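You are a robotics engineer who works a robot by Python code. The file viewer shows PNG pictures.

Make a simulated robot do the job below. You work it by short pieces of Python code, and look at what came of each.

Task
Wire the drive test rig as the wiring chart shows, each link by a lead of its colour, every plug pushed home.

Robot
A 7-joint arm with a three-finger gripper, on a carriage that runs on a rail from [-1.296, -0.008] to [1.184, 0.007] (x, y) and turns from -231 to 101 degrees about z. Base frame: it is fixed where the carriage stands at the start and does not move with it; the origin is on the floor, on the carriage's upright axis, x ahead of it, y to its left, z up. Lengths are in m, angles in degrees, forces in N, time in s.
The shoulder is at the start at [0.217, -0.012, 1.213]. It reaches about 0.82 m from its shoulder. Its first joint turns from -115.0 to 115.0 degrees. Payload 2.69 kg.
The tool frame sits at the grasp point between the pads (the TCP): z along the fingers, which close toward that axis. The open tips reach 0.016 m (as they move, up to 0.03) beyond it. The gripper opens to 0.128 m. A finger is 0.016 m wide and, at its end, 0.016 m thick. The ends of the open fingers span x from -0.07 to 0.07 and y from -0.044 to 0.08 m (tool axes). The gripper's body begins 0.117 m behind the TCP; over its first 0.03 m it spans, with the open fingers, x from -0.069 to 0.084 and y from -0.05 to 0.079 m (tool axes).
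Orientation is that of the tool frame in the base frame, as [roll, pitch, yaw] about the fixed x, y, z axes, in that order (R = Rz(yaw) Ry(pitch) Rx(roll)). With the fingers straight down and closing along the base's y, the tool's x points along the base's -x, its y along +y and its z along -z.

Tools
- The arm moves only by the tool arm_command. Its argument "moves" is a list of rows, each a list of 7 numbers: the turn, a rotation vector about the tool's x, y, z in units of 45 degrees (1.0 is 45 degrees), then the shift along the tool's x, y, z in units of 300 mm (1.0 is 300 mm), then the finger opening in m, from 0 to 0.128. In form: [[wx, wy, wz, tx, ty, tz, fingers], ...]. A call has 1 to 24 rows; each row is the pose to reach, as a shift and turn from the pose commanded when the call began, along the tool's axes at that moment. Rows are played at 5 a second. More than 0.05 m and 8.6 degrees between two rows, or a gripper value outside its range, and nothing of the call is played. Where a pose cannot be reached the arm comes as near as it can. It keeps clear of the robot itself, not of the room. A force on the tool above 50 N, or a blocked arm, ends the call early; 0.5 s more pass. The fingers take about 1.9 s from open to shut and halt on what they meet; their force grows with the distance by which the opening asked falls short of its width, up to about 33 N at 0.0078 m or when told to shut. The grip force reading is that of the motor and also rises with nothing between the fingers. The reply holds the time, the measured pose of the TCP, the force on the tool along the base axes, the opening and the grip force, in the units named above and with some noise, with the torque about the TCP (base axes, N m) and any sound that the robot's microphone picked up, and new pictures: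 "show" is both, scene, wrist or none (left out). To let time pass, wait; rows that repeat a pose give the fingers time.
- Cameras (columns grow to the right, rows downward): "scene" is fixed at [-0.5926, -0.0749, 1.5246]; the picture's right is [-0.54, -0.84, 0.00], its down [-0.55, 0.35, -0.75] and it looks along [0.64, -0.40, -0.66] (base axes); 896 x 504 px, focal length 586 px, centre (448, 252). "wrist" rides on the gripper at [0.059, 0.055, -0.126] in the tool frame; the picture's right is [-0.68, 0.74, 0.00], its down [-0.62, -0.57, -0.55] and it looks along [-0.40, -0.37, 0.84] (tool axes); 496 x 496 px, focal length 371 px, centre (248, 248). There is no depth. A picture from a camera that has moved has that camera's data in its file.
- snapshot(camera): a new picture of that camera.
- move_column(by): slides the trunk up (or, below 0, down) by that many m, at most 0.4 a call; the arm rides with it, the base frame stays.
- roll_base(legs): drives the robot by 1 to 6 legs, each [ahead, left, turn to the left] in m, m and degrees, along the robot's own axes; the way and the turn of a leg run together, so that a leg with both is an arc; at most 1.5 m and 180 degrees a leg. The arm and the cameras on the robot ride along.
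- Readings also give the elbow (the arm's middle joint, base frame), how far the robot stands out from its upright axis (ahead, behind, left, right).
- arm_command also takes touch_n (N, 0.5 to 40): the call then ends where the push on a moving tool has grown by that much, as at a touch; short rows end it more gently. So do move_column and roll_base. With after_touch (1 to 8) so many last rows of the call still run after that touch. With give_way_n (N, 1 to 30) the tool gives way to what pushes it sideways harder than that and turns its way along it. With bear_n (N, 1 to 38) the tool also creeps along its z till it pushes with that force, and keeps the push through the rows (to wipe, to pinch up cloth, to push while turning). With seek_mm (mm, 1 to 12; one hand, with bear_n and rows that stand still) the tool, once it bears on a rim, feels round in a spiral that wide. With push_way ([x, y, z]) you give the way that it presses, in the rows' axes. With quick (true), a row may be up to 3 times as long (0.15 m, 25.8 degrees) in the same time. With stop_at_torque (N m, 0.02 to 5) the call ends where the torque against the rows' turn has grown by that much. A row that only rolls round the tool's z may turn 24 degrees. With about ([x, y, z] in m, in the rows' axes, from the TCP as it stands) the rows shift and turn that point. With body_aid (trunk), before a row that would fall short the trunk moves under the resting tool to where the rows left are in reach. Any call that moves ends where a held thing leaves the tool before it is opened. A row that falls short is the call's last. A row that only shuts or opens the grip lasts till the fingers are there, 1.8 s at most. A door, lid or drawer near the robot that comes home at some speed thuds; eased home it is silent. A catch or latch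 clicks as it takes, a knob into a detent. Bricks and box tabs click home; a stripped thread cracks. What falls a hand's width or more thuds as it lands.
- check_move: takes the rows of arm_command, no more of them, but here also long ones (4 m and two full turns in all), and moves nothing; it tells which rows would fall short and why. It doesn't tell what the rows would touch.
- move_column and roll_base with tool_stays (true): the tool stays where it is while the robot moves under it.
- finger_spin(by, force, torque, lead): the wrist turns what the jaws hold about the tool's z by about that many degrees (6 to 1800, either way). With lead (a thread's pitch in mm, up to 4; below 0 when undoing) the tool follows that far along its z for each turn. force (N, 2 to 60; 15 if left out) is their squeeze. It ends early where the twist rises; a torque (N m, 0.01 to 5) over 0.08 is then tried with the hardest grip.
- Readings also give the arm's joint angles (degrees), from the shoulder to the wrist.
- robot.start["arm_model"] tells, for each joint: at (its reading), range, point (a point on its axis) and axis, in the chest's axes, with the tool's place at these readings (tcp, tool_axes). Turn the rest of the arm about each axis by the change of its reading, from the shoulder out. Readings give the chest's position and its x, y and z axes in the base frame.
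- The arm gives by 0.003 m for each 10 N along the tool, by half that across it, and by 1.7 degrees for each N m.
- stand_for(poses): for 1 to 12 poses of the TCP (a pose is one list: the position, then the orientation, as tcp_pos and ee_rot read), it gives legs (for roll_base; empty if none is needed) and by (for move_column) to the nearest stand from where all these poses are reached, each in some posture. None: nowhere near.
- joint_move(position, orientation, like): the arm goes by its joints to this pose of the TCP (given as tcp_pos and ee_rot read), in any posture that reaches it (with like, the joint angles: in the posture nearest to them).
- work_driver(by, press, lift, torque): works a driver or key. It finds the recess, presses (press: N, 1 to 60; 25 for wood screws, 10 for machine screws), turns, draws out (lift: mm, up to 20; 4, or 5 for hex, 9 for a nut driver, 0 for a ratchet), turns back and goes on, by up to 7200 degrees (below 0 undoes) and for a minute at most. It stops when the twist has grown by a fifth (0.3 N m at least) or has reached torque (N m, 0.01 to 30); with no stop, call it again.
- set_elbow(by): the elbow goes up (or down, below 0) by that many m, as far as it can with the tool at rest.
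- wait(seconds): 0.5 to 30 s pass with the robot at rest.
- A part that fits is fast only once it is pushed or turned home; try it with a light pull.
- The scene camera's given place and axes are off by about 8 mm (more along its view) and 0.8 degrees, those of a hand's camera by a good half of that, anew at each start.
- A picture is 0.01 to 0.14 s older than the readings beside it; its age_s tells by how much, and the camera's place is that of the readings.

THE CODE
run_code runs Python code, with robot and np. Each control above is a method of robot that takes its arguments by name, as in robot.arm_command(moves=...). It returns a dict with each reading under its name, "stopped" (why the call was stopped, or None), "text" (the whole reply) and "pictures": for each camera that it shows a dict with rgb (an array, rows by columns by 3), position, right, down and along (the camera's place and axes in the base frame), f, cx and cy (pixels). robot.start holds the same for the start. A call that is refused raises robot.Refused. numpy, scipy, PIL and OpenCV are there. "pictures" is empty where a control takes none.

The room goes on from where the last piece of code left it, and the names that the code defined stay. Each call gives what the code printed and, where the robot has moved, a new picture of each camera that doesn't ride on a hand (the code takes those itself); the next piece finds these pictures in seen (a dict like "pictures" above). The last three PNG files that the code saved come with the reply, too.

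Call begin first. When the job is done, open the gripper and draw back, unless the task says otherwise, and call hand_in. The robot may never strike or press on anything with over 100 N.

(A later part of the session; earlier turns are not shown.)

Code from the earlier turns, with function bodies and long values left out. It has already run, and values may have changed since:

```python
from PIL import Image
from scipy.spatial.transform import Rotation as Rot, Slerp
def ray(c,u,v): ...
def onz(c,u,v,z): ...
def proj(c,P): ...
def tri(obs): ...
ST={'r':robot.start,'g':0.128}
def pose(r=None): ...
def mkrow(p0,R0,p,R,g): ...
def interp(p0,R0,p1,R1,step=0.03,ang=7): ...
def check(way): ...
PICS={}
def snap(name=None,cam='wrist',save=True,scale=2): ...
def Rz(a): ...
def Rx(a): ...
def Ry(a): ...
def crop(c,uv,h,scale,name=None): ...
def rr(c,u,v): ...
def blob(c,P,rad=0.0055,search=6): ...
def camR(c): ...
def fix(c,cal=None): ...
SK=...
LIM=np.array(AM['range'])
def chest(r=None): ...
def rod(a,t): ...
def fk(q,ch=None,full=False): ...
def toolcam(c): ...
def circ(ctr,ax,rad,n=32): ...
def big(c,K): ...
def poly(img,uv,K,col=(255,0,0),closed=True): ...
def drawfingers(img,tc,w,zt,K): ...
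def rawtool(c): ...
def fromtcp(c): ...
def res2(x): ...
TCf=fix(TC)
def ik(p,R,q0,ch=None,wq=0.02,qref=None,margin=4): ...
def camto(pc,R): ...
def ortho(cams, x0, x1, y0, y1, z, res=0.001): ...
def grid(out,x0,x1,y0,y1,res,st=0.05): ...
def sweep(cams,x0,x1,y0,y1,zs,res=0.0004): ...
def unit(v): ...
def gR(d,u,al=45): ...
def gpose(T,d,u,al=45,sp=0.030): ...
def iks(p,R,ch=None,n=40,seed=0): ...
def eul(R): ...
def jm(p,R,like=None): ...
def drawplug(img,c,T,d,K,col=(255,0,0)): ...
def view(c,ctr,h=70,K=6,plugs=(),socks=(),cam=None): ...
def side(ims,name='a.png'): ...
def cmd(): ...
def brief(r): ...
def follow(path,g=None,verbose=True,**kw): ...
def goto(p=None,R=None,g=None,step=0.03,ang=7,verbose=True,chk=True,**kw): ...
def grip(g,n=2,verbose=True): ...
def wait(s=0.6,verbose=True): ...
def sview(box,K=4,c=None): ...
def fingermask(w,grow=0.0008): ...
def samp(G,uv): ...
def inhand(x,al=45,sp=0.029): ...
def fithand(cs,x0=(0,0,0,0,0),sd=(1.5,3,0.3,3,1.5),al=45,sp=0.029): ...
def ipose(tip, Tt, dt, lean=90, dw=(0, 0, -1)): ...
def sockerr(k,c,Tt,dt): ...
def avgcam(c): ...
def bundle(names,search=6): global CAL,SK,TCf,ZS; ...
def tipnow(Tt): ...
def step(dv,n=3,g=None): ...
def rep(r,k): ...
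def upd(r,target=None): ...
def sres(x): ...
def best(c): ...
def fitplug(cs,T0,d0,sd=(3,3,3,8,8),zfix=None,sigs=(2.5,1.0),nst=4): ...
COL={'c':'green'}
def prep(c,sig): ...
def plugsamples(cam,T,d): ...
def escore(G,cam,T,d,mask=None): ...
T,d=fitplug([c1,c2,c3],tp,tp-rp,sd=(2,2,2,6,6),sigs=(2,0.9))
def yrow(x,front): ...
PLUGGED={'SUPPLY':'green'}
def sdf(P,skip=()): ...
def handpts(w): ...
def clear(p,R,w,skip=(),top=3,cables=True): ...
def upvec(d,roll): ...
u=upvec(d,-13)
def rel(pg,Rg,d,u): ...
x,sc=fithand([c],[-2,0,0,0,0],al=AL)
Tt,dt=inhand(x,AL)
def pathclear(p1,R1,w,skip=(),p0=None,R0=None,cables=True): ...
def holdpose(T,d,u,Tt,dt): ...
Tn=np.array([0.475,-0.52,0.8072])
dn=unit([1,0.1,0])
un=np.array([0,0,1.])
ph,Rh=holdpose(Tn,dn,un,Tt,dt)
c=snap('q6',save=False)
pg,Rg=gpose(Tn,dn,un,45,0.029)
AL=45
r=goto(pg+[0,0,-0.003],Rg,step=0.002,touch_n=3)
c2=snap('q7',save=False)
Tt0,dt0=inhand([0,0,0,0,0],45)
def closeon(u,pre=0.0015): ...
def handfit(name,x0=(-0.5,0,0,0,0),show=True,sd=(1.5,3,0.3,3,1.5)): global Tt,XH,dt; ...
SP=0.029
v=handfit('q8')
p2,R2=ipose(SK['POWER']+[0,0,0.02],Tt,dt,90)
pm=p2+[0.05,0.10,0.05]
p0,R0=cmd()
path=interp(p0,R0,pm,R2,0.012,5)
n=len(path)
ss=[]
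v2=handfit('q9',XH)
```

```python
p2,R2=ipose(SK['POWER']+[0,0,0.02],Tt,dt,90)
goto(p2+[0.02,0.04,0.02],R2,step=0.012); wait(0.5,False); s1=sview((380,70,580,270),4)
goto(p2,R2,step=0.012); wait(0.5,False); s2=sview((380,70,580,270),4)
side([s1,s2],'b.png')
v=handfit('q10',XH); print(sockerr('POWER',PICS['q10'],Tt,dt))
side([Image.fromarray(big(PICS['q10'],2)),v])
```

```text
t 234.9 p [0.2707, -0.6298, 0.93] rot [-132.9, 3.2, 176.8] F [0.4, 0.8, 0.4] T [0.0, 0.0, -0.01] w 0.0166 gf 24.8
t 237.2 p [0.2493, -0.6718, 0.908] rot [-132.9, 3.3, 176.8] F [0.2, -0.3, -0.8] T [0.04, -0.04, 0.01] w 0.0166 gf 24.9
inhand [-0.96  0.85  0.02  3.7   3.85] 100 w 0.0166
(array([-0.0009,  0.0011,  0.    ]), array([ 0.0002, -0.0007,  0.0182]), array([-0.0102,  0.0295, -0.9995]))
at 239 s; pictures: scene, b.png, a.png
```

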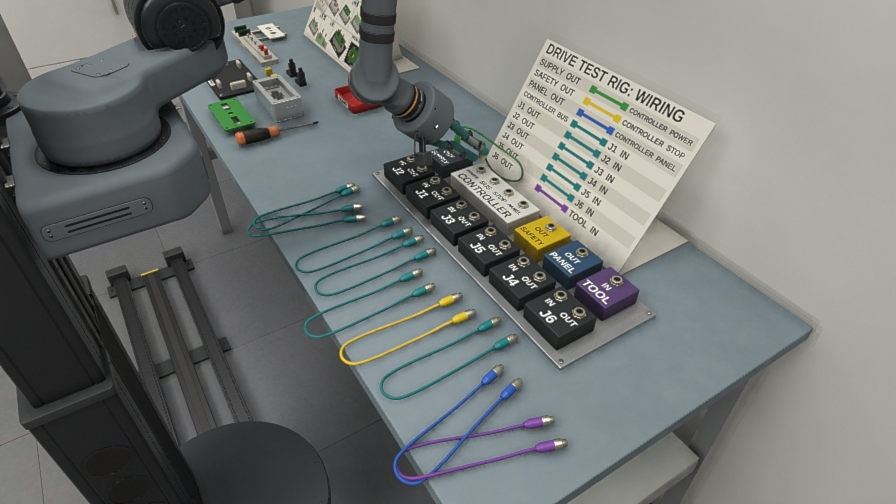

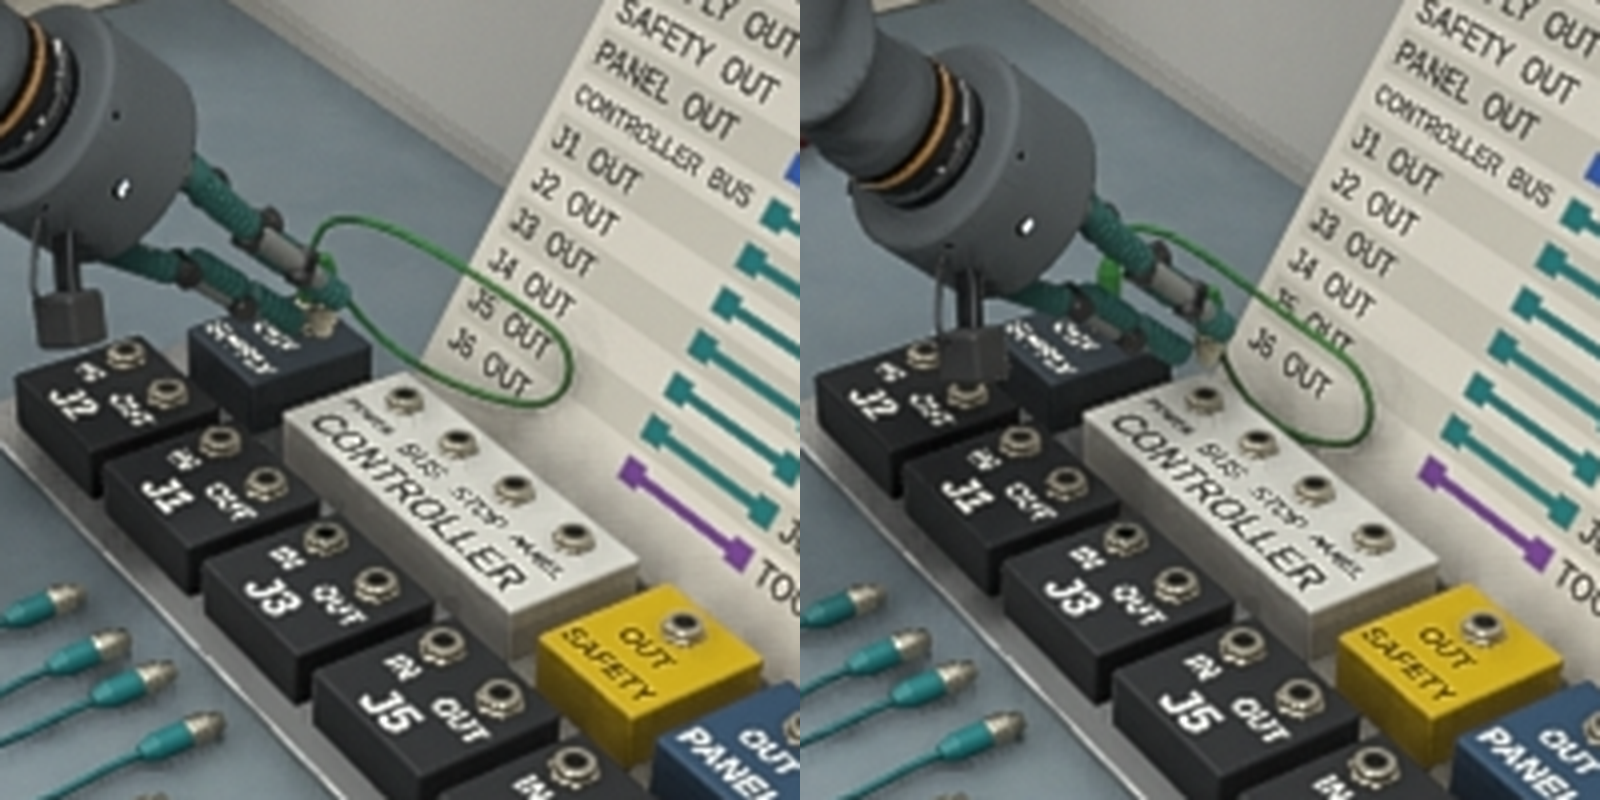

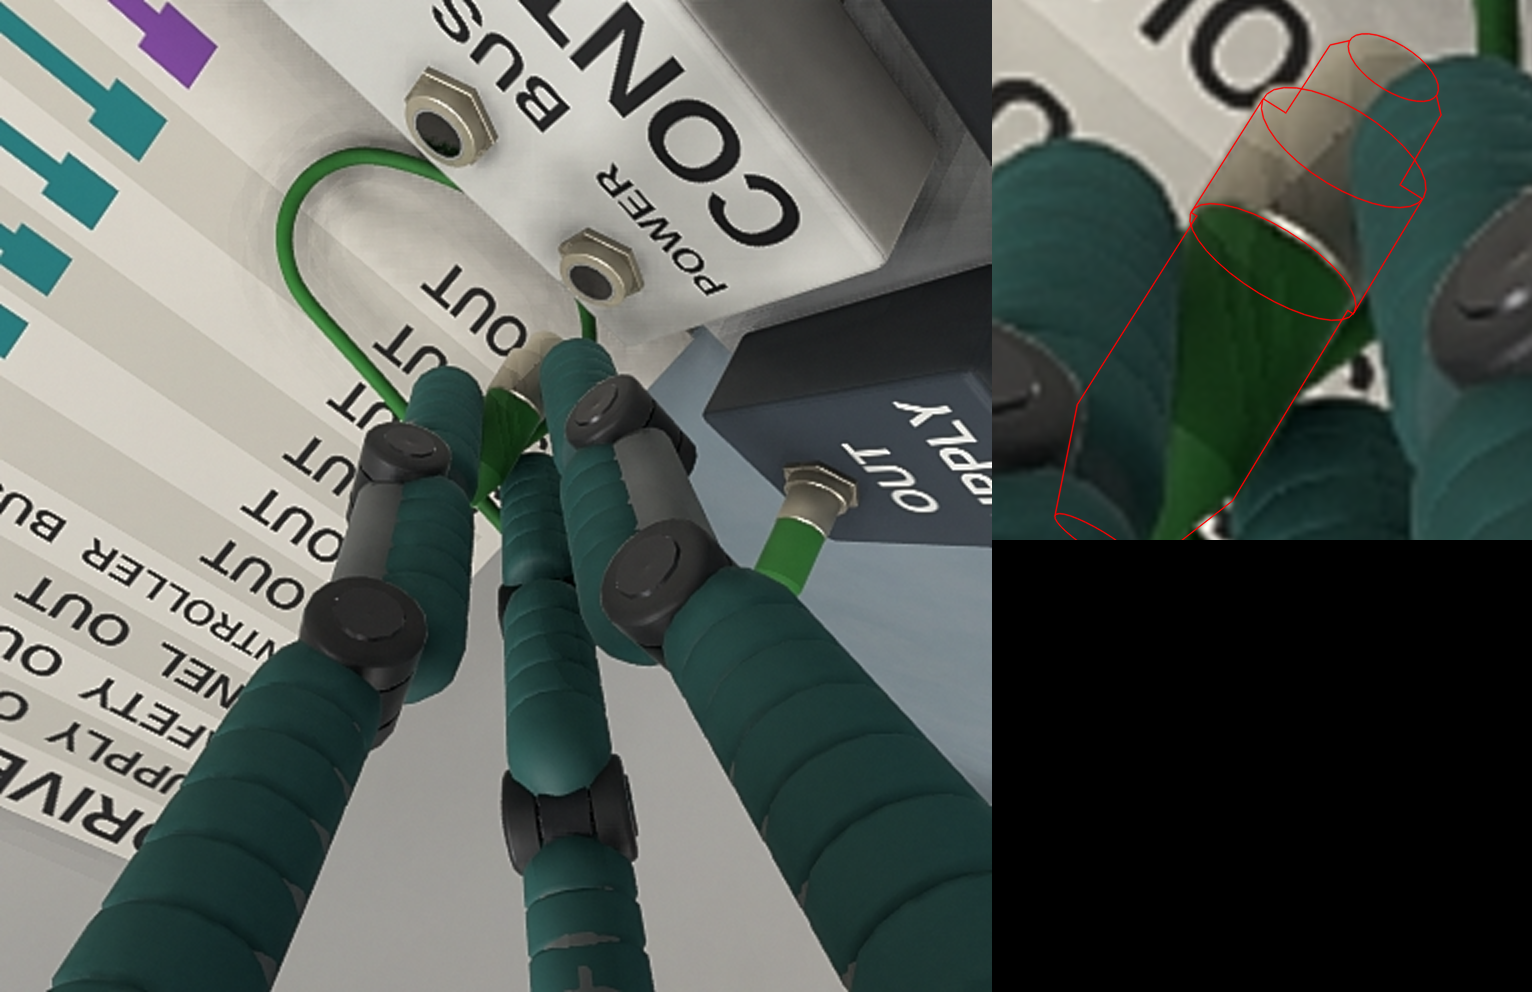

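```python
def Fm(r=None):
    r=r or ST['r']; return np.array(r.get('mean force',r['force']))
def press(k,lean=90,dxy=(0,0),fmax=16):
    p,R=ipose(SK[k]+[dxy[0],dxy[1],0.002],Tt,dt,lean)
    r=goto(p,R,step=0.004,touch_n=3,verbose=False); log=[];snapd=False;ok=False
    for i in range(16):
        r=step([0,0,-0.0015],4); F=Fm(r); e=(tipnow(Tt)-SK[k])*1000
        if 'heard' in r['text']: snapd=True; log.append([l for l in r['text'].split('\n') if 'heard' in l][0])
        log.append('%.1f:%.1f(%.1f,%.1f)'%(-e[2],F[2],F[0],F[1]))
        if r['stopped']: log.append(r['stopped']);break
        if -e[2]>7 and F[2]>13.5: ok=True;break
        if (-e[2]<1.2 and F[2]>8.5) or np.linalg.norm(F)>fmax: break
    print(k,'OK' if ok else 'NOT SEATED',' '.join(log)); return ok
def unload(target=0.0):
    for i in range(6):
        F=Fm()
        if abs(F[2]-target)<0.9: break
        step([0,0,np.clip((F[2]-target)*0.0004,-0.004,0.004)],4)
    return Fm()
def pulltest(k):
    z0=tipnow(Tt)[2]; F=unload(-2.5); z1=tipnow(Tt)[2]; F2=unload(0)
    print('pull',F.round(1),'rise mm %.1f'%((z1-z0)*1000),'depth %.1f'%((SK[k][2]-tipnow(Tt)[2])*1000),F2.round(1))
XH,sc=fithand([PICS['q9'],PICS['q10']],[-1,1,0,0,1.5],sd=(1.5,3,0.3,2,1.5)); Tt,dt=inhand(XH);print(XH,sockerr('POWER',PICS['q10'],Tt,dt))
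ok=press('POWER')
if ok: pulltest('POWER')
c=snap('q11',save=False); view(c,Tt-0.005*dt,h=50,K=7,cam=TCf).save('a.png')
```

```text
[-1.2041  0.9439  0.0306  1.0688  3.0354] (array([-0.0009,  0.0011,  0.    ]), array([ 0.0005, -0.0023,  0.0181]), array([ 0.0014, -0.017 , -0.9999]))
POWER OK -1.8:0.5(-0.2,-0.3) 1.4:1.4(-0.5,0.3) 1.2:2.9(-0.1,-0.1) 1.5:5.2(-0.8,-1.1) 2.0:7.3(-0.5,0.4) 2.1:8.2(-0.8,0.1) 2.4:9.3(-0.5,1.5) 3.6:10.8(0.3,0.9) heard: snap 6.8:8.5(0.1,-0.7) 7.4:9.2(-0.1,-0.9) 7.4:11.7(-0.3,-0.3) 7.6:14.8(-0.9,0.5)
pull [ 0.5 -3.5 -1.8] rise mm -0.1 depth 7.7 [-0.4 -2.3  0.2]
at 257 s; pictures: scene, a.png
```

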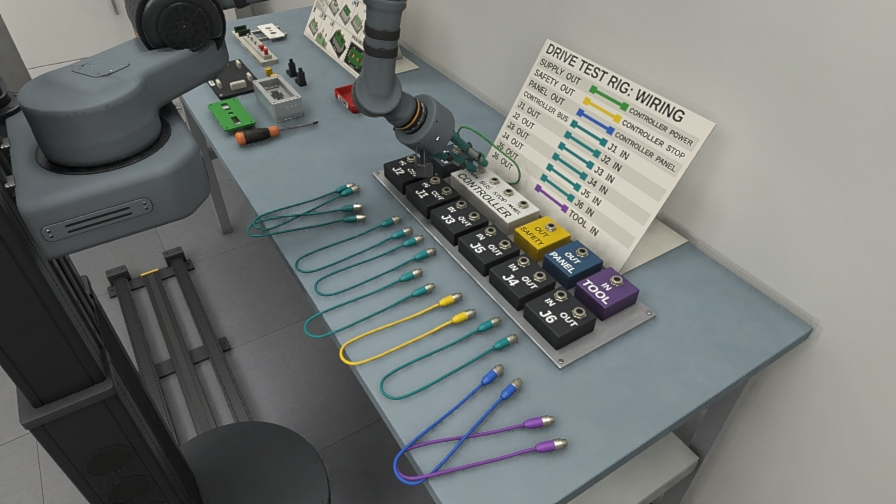

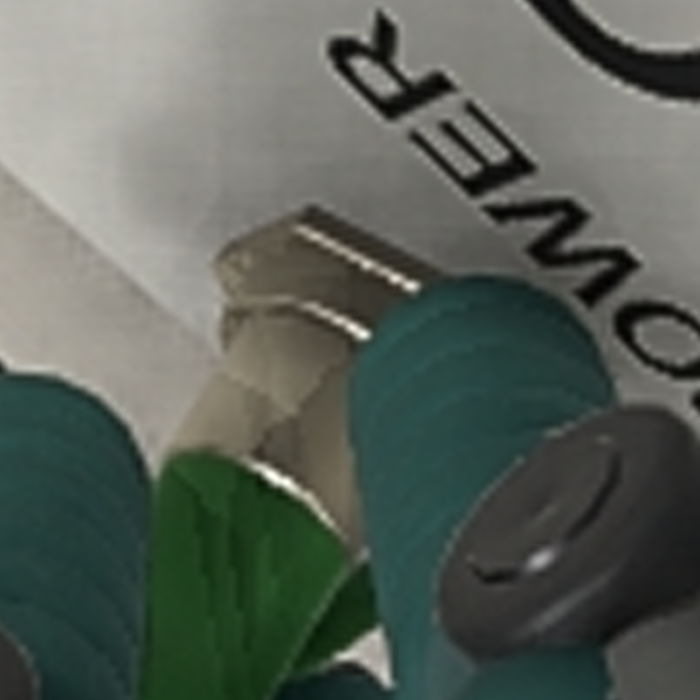

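```python
def release(k,col,back=0.06,w=0.025):
    unload(11); unload(0.5)
    grip(0.0205,1,False); step([0,0,0.002],2); grip(w,1,False)
    PLUGGED[k]=col
    p0,R0=cmd(); r=goto(p0-R0[:,2]*back,step=0.01,touch_n=3,verbose=False)
    return r
release('POWER','green')
c=snap('q12',save=False)
side([Image.fromarray(big(c,2)),sview((380,70,580,270),4)])
p0,R0=cmd(); goto([0.22,-0.55,1.0],R0)
```

```text
t 268.4 p [0.2194, -0.551, 0.9991] rot [-133.9, 2.9, 177.1] F [0.5, -1.3, -1.2] T [0.03, 0.05, 0.02] w 0.0248 gf 0.1
at 268 s; pictures: scene, a.png
```

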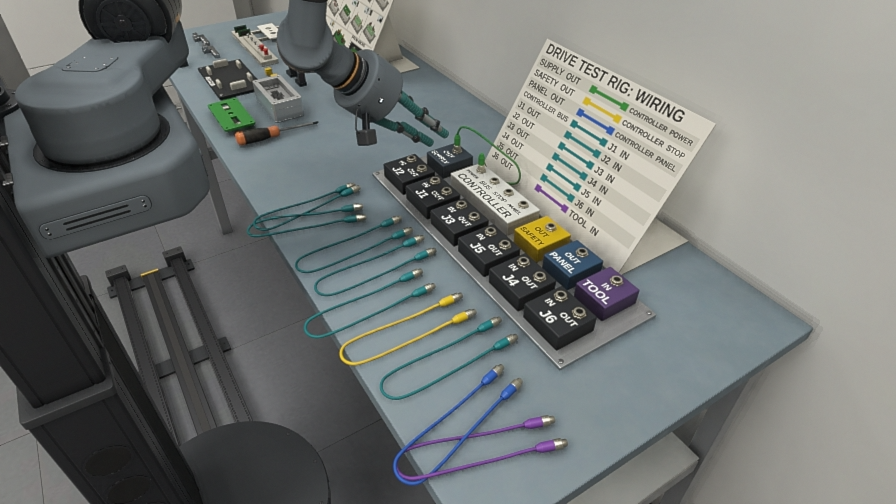

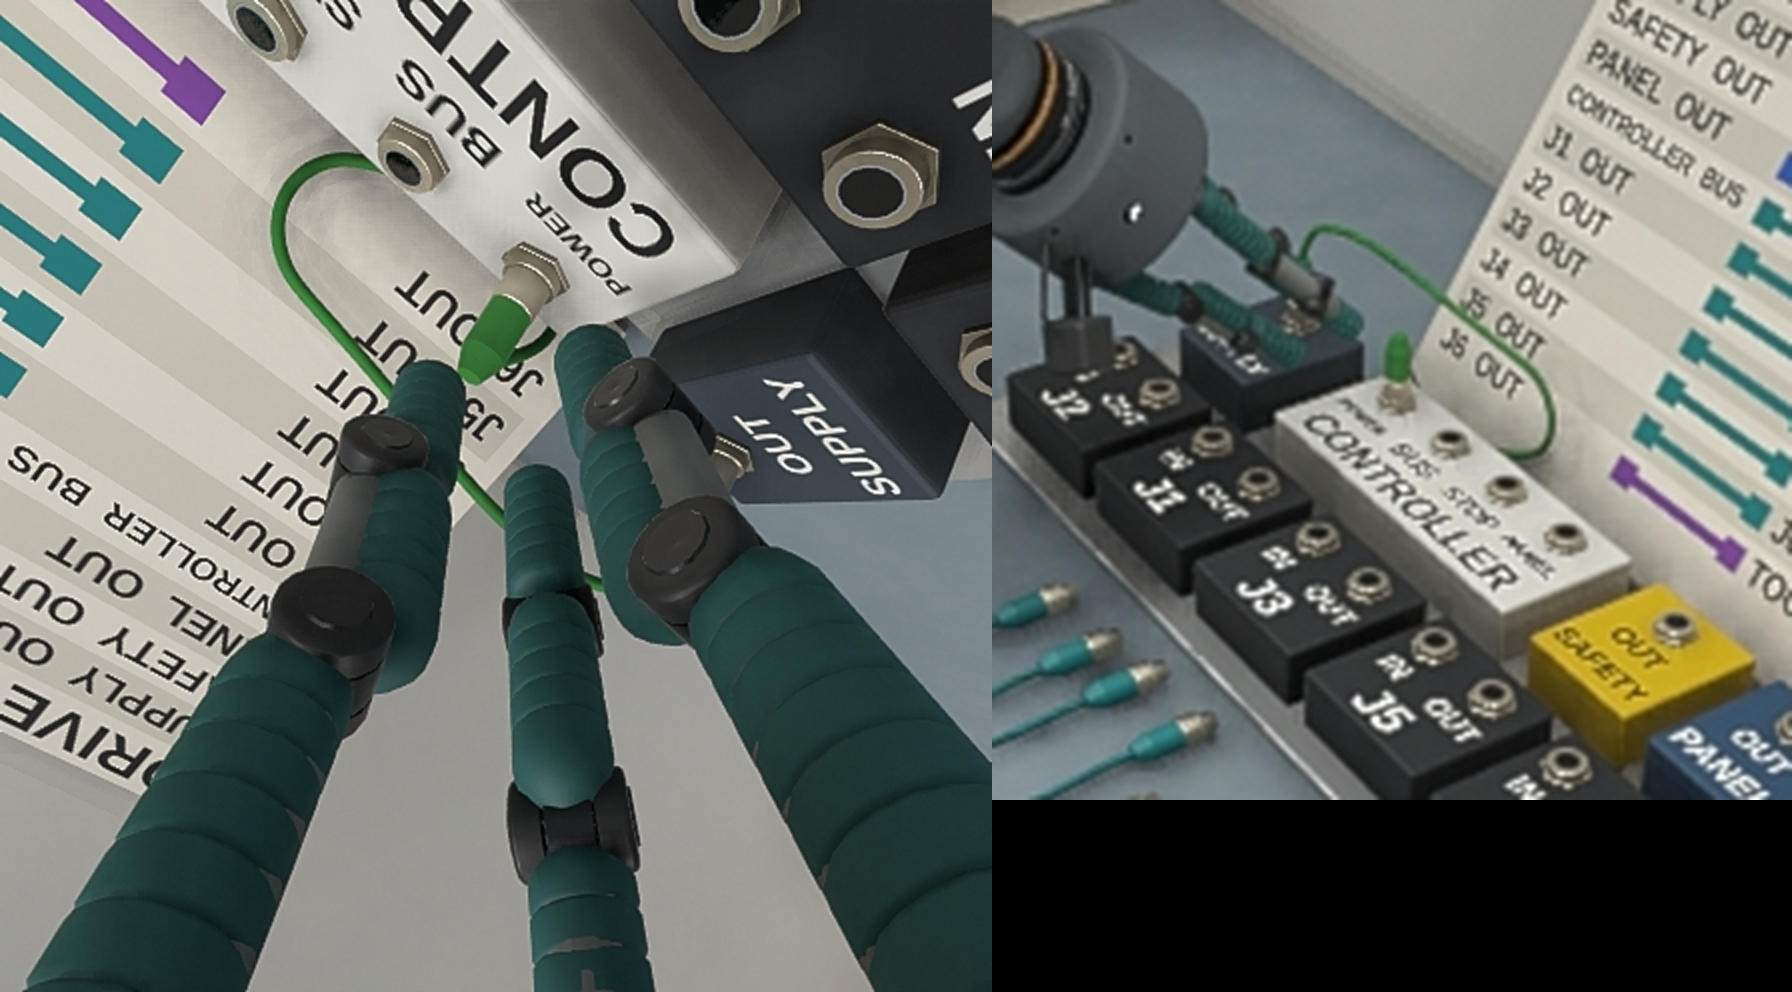

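```python
def chestat(x,hd=-90,z=None):
    z=z or chest()[0][2]; return np.array([x,0,z]),Rz(hd)
def track(q,path,ch,wq=0.3):
    qs=[]
    for p,R in path:
        for it in range(4):
            pp,RR,pts,axs=fk(q,ch,True)
            J=np.vstack([np.cross(axs,pp-pts).T,axs.T*0.3]); e=np.r_[p-pp,0.3*Rot.from_matrix(R@RR.T).as_rotvec()]
            q=q+np.degrees(J.T@np.linalg.solve(J@J.T+1e-5*np.eye(6),e))
        qs.append(q.copy())
    return np.array(qs)
def chain(way,step=0.02,ang=5):
    out=[]
    for (p0,R0),(p1,R1) in zip(way[:-1],way[1:]): out+=interp(np.array(p0),R0,np.array(p1),R1,step,ang)
    return out
def margin(qs): return np.minimum(qs-LIM[:,0],LIM[:,1]-qs).min(0)
T=np.array([-0.052,-0.478,0.8072]);d=np.array([0,-1.,0])
pg,Rg=gpose(T,d,[0,0,1],45,0.029)
Tt,dt=inhand([-1,0,0,0,0])
pI,RI=ipose(SK['SAFETY'],Tt,dt,90)
way=[(pg,Rg),(pg+[0,-0.02,0.1],Rg),(pg+[0,-0.04,0.1],Rg@Rz(-90)),(pg+[0,-0.06,0.1],RI),(pI,RI)]
path=chain(way)
for bx in[-0.33,-0.2,-0.1,0.0,0.1,0.17,0.3]:
    ch=chestat(bx); seen_=set()
    for q in sorted(iks(pg,Rg,ch,n=14),key=lambda q:(q[5]>0,q[0])):
        m=margin(track(q,path,ch)); key=(q[5]>0,round(q[0]/40))
        if m.min()>3 and key not in seen_: seen_.add(key); print(bx,q.round(),m.round())
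```

```text
-0.33 [-108.   79.   81.  114.   43.  -69.  118.] [  4.  56.  77.  11. 104.  93.  55.]
-0.33 [  30. -113.   83.   88.  105.  -52.   91.] [ 79.  22.  75.  19.  55. 108.  65.]
-0.2 [-108.  108.   83.  121.   23.  -81.  113.] [  4.  27.  76.   9. 138.  84.  59.]
-0.2 [  61. -131.   81.  104.   80.  -55.  111.] [50.  4. 77.  4. 82. 94. 62.]
-0.1 [-84. 118.  85. 127.   1. -87.  98.] [ 23.  18.  74.   6. 160.  78.  73.]
0.0 [-56. 119.  84. 126. -25. -74.  81.] [ 23.   5.  74.   7. 134.  90.  85.]
0.1 [ 105. -105.   83.  123.   24.  -84.  114.] [  7.  30.  75.   5. 140.  81.  58.]
0.17 [  8.  75.  84. 126. -41. -65.  70.] [ 75.  34.  74.   6. 104.  99.  94.]
0.17 [ 94. -75.  85. 126.  12. -89. 106.] [ 19.  60.  74.   6. 152.  76.  66.]
0.3 [ -1.  87.  83.  90. -80. -52. 115.] [ 66.  16.  66.  43.  62. 105.  48.]
0.3 [ 31.  50.  81. 111. -55. -56.  89.] [ 82.  52.  77.  23.  83. 108.  75.]
at 268 s; pictures: none, as the robot has not moved
```

```python
def basex(): return chest()[0][0]
def rollto(x):
    if abs(x-basex())>0.02:
        r=upd(robot.roll_base(legs=[[0,float(x-basex()),0]])); print('base',r['robot x, y, heading'],r['tcp_pos'],r['stopped'])
def plan(way,bxs,n=14,show=4):
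    path=chain(way); out=[]
    for bx in bxs:
        ch=chestat(bx)
        for q in iks(*way[0],ch,n=n):
            qs=track(q,path,ch); m=margin(qs); jump=np.abs(np.diff(np.vstack([q,qs]),axis=0)).max()
            pe=max(np.linalg.norm(fk(qs[i],ch)[0]-path[i][0]) for i in range(0,len(path),3))
            if pe>0.002: continue
            sc=min(np.min(m*np.array([1,1,1,2,1,1,1])),40)-max(0,jump-12)-10*abs(bx-basex())
            out.append((sc,bx,q,m,jump))
    out.sort(key=lambda o:-o[0])
    for o in out[:show]: print('plan',round(o[0]),round(o[1],2),o[2].round(),o[3].round(),round(o[4]))
    return out[0][1],out[0][2]
COL['c']='yellow'
grip(0.09,1)
goto(cmd()[0]+[0,0.03,0.02])
hov=(pg+[0,0,0.16],Rg)
bx,q=plan([hov]+way,[0.25,0.3,0.35])
rollto(bx); r=jm(*hov,q)
print(check(way))
```

```text
t 269.5 p [0.2205, -0.5507, 0.9998] rot [-134.0, 2.9, 177.1] F [0.07, -0.06, 0.06] T [-0.03, 0.02, 0.01] w 0.0901 gf 0.0
t 270.4 p [0.2175, -0.5209, 1.02] rot [-134.0, 3.0, 177.2] F [-0.5, -0.1, -0.2] T [0.01, 0.01, 0.01] w 0.0904 gf 0.1
plan 34 0.35 [ 19.  66.  51. 111. -89. -54. 130.] [ 87.  36.  70.  38.  63. 104.  45.] 4
plan 30 0.35 [ 15.  71.  52. 107. -91. -55. 133.] [ 84.  32.  68.  41.  61. 102.  42.] 4
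plan 23 0.3 [  9.  76.  49. 118. -85. -53. 123.] [ 74.  24.  71.  31.  66. 108.  52.] 4
plan 18 0.3 [  2.  84.  51. 112. -89. -54. 128.] [ 69.  19.  69.  36.  63. 106.  47.] 4
base [0.3477, 0.0026, -89.7] [0.3989, -0.5194, 1.0198] None
t 276.4 p [-0.0506, -0.4382, 0.9901] rot [134.7, 0.0, 0.2] F [0.2, 0.9, 0.5] T [-0.02, 0.0, 0.02] w 0.0904 gf 0.0
[24.3, 59.7, 49.3, 114.1, -86.2, -53.6, 127.5]
every row is in reach
at 276 s; pictures: scene
```

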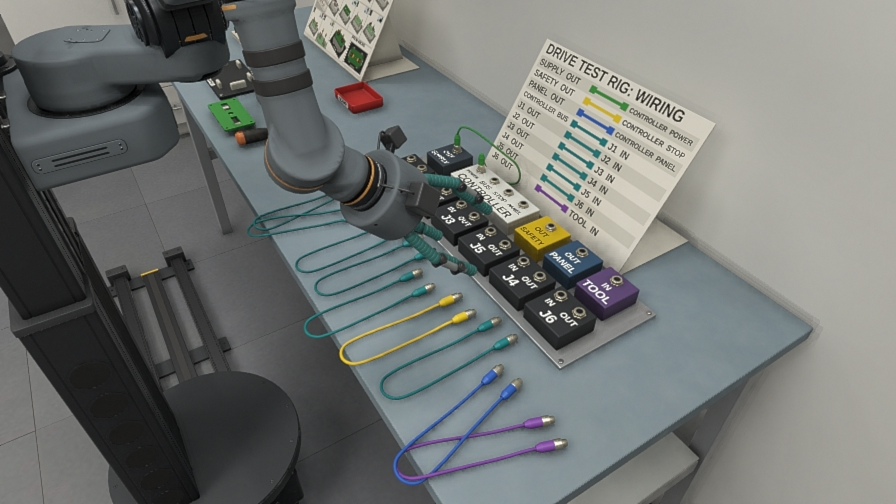

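```python
CNT=[0]
def nm(): CNT[0]+=1; return 'n%d'%CNT[0]
def safego(p,R=None,minc=4,skip=(),**kw):
    R=cmd()[1] if R is None else R
    c=pathclear(p,R,max(ST['g'],ST['r']['gripper_width']),skip,cables=False)
    c0=clear(*cmd(),max(ST['g'],ST['r']['gripper_width']),skip,1,False)[0]
    if c[0]<min(minc,c0[0]-0.5): raise RuntimeError('too close %s'%(c,))
    kw.setdefault('verbose',False)
    return goto(p,R,**kw)
def looktable(T,d,roll=0,al=45,sd=(4,4,0.5,6,1)):
    u=upvec(d,roll);pg,Rg=gpose(T,d,u,al,SP)
    grip(0.06,1,False)
    safego(pg+u*0.06-Rg[:,0]*0.01,Rg); wait(0.5,False); c1=snap(nm(),save=False)
    T,d=fitplug([c1],T,d,sd=sd)
    u=upvec(d,roll);pg,Rg=gpose(T,d,u,al,SP)
    grip(0.036,1,False)
    safego(pg+u*0.028,Rg); wait(0.5,False); c2=snap(nm(),save=False)
    T,d=fitplug([c1,c2],T,d,sd=(1.5,1.5,sd[2],3,sd[4]),sigs=(1.5,0.9),nst=1)
    side([view(c,T-0.02*d,h=55,K=5,plugs=[(T,d)]) for c in(c1,c2)])
    return T,d
T,d=looktable(T,d)
```

```text
fit [-0.0529 -0.4783  0.8071] [-0.0117 -0.9999 -0.0043] az -90.7 el -0.2 [ 0.3  0.6 -0.   0.7 -0.2] 119
fit [-0.0534 -0.4781  0.807 ] [-0.0178 -0.9997 -0.014 ] az -91.0 el -0.8 [-0.2  0.4  0.1  0.3 -0.6] 115
at 282 s; pictures: scene, a.png
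```

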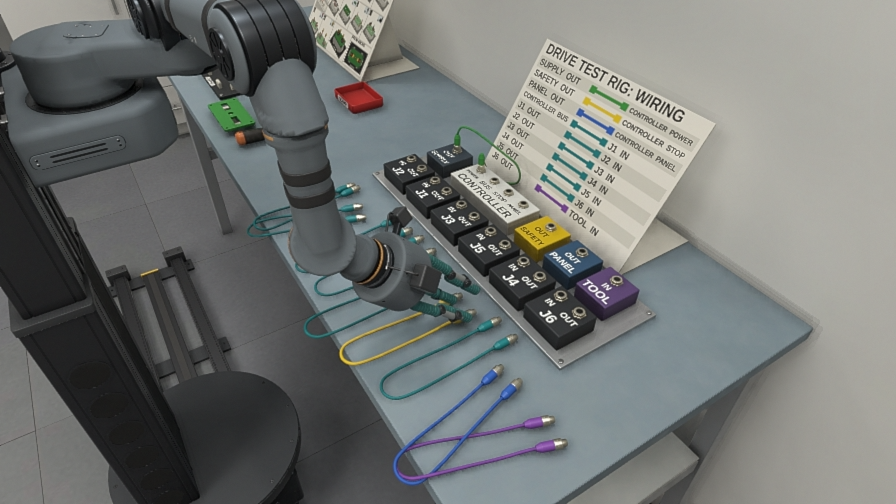

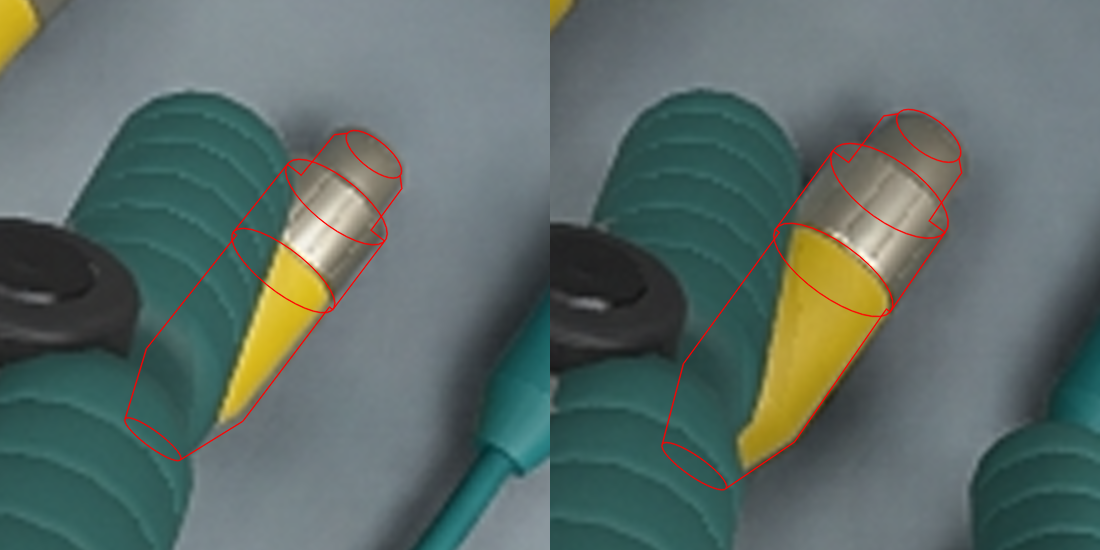

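```python
def grasp(T,d,roll=0,al=45,w=0.026,off=(0,0,0),lift=0.03,deep=0.003):
    global AL
    AL=al;u=upvec(d,roll);pg,Rg=gpose(T,d,u,al,SP);off=np.array(off,float)
    grip(w,1,False)
    goto(pg+u*0.016+off,Rg,step=0.006,touch_n=3,verbose=False)
    r=goto(pg+u*0.0045+off,Rg,step=0.003,touch_n=3,verbose=False); a=rel(pg,Rg,d,u)
    if a[0]>8.5: print('blocked early',a); return False
    grip(0.0205,1,False)
    r=goto(pg-u*deep,Rg,step=0.0015,touch_n=3,verbose=False); b=rel(pg,Rg,d,u)
    r=closeon(u); print('rel',a,b,rel(pg,Rg,d,u))
    p0,_=cmd(); goto(p0+u*lift,step=0.008,verbose=False)
    return True
d=unit([d[0],d[1],0])
grasp(T,d)
v=handfit(nm())
p0,R0=cmd(); goto(p0+[0,-0.02,0.07],step=0.012); wait(0.5,False)
side([v,sview((320,190,520,390),4)])
```

```text
t 286.4 p [-0.054, -0.4362, 0.832] rot [134.7, -0.2, -1.1] F [-0.6, 0.6, 1.1] T [-0.01, -0.01, 0.0] w 0.0203 gf 0.1
   >> stopped in row 5: the force on the tool changed by as much as was asked; the commanded pose now lies on the row's line, as far along as the tool got
t 292.9 p [-0.0536, -0.4365, 0.8311] rot [134.8, 0.1, -1.0] F [-1.14, 0.74, 2.66] T [-0.02, 0.02, -0.02] w 0.0169 gf 26.1
rel [ 4.4 -0.4  0.7] [ 1.3 -1.2 -1.4] [ 0.4 -0.9 -1. ]
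inhand [-0.54  0.86 -0.03 -0.08 -1.39] 121 w 0.0169
t 298.2 p [-0.0537, -0.4572, 0.9303] rot [134.8, 0.1, -0.9] F [0.3, 0.5, -0.5] T [0.01, -0.01, 0.0] w 0.0169 gf 25.8
at 299 s; pictures: scene, a.png
```

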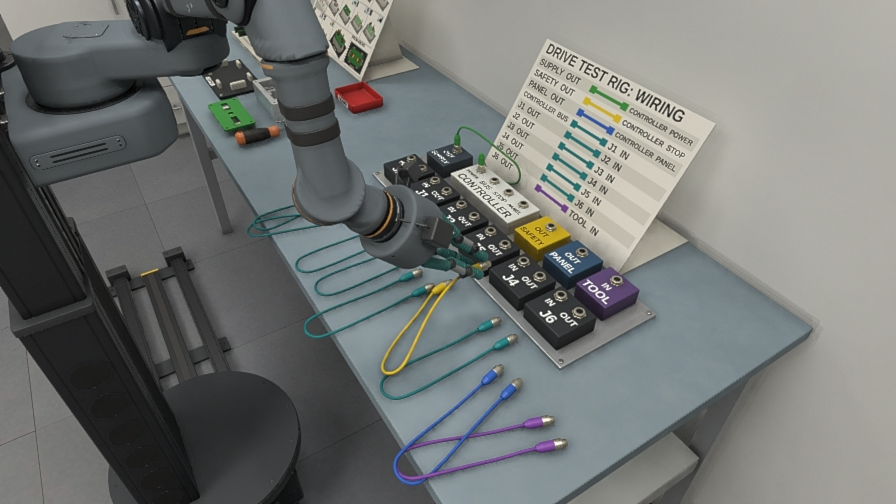

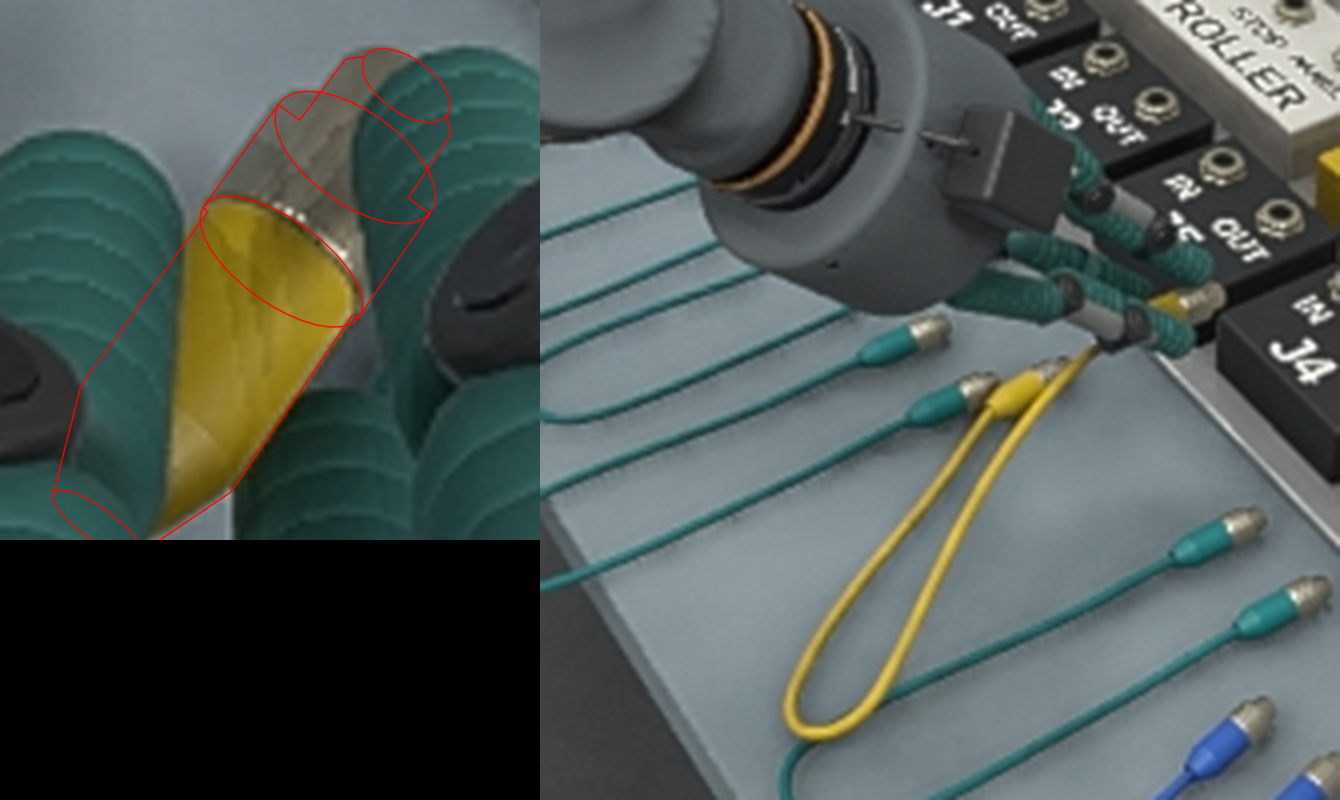

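```python
def stages(way,box,K=3,name='b.png',step=0.012,ang=5,n=None):
    ss=[]
    t=check(way)
    if not t.startswith('every'): raise RuntimeError(t)
    for p,R in way:
        safego(p,R,step=step,ang=ang,chk=False); wait(0.5,False); ss.append(sview(box,K))
    if len(ss)>3:
        h=(len(ss)+1)//2; W=ss[0].width;H=ss[0].height;o=Image.new('RGB',(W*h,2*H))
        for i,s in enumerate(ss): o.paste(s,(W*(i%h),H*(i//h)))
        o.save(name)
    else: side(ss,name)
p0,R0=cmd()
pI,RI=ipose(SK['SAFETY']+[0,0,0.02],Tt,dt,90)
stages([(p0+[0,-0.02,0],R0@Rz(-60)),(p0+[0.01,-0.045,0],R0@Rz(-120)),(p0+[0.02,-0.07,0],RI),([0.0,-0.60,0.92],RI)],(390,160,620,380))
```

```text
Traceback (most recent call last):
  File "code52", line 15, in <module>
    stages([(p0+[0,-0.02,0],R0@Rz(-60)),(p0+[0.01,-0.045,0],R0@Rz(-120)),(p0+[0.02,-0.07,0],RI),([0.0,-0.60,0.92],RI)],(390,160,620,380))
    ~~~~~~^^^^^^^^^^^^^^^^^^^^^^^^^^^^^^^^^^^^^^^^^^^^^^^^^^^^^^^^^^^^^^^^^^^^^^^^^^^^^^^^^^^^^^^^^^^^^^^^^^^^^^^^^^^^^^^^^^^^^^^^^^^^^^^
  File "code52", line 5, in stages
    if not t.startswith('every'): raise RuntimeError(t)
                                  ^^^^^^^^^^^^^^^^^^^^^
RuntimeError: would fall short: row 3, 4 (row 3: joint 7 at its end (1 is at the shoulder); short by 0.01 m and 111.0 degrees; another posture of the arm reaches the last pose; with body_aid the robot looks for a place from which the rows are in reach)
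at 301 s; pictures: scene
```

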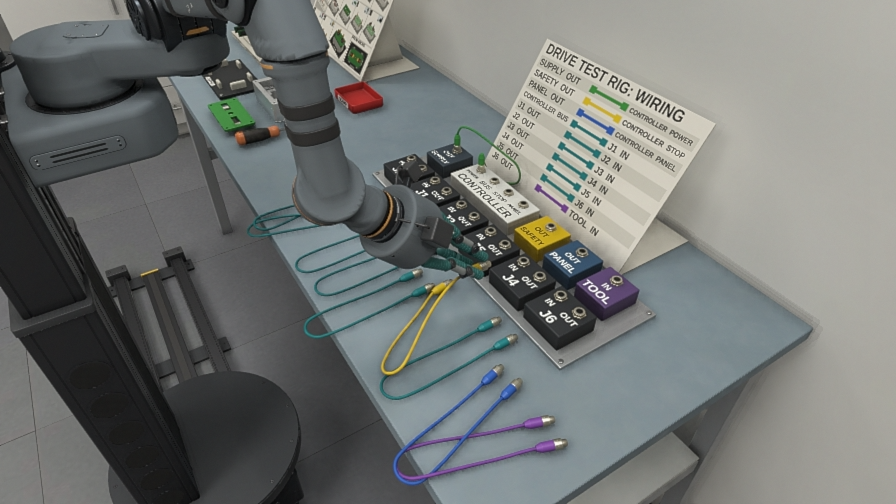

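```python
def check(way):
    p0,R0=cmd(); full=[];pp,RR=p0,R0
    nseg=max(1,min(3,24//len(way)))
    for p,R in way:
        p=np.array(p,float);rv=Rot.from_matrix(RR.T@R).as_rotvec()
        k=nseg if np.linalg.norm(rv)>0.5 else 1
        full+=[(pp+(p-pp)*j/k,RR@Rot.from_rotvec(rv*j/k).as_matrix()) for j in range(1,k+1)]; pp,RR=p,R
    rows=[];prev=np.zeros(3)
    for p,R in full:
        row=mkrow(p0,R0,p,R,ST['g']);v=np.array(row[:3]);n=np.linalg.norm(v)
        if n>1e-6:
            v=min([v,v*(n-8)/n],key=lambda a:np.linalg.norm(a-prev))
        prev=v;row[:3]=[float(a) for a in v];rows.append(row)
    return robot.check_move(moves=rows)['text']
stages([(p0+[0,-0.02,0],R0@Rz(-60)),(p0+[0.01,-0.045,0],R0@Rz(-120)),(p0+[0.02,-0.07,0],RI),([0.0,-0.60,0.92],RI)],(390,160,620,380))
```

```text
at 317 s; pictures: scene, b.png
```

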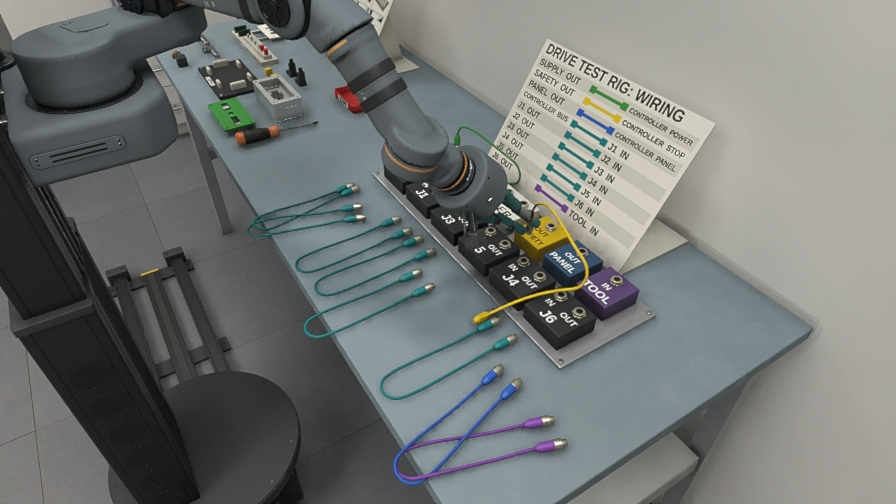

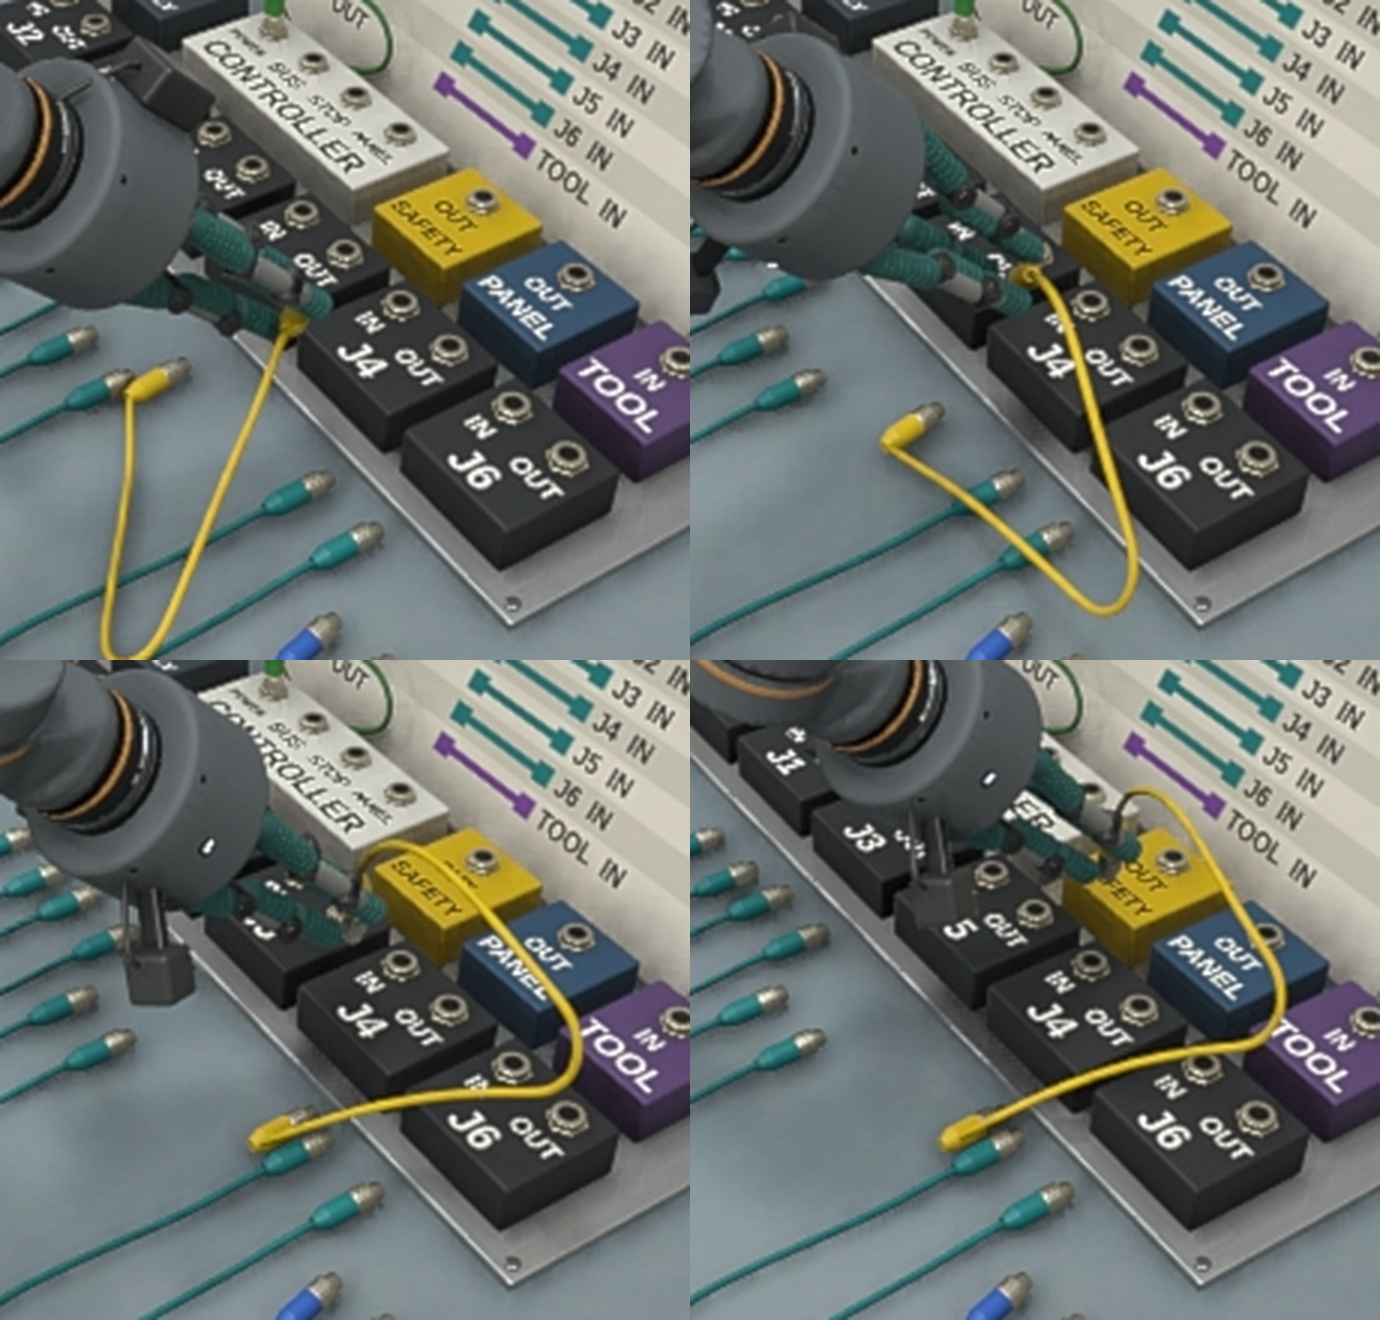

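```python
stages([([0.06,-0.61,0.92],RI),([0.10,-0.63,0.915],RI),([0.06,-0.66,0.912],RI),(pI,RI)],(390,140,620,360))
```

```text
at 328 s; pictures: scene, b.png
```

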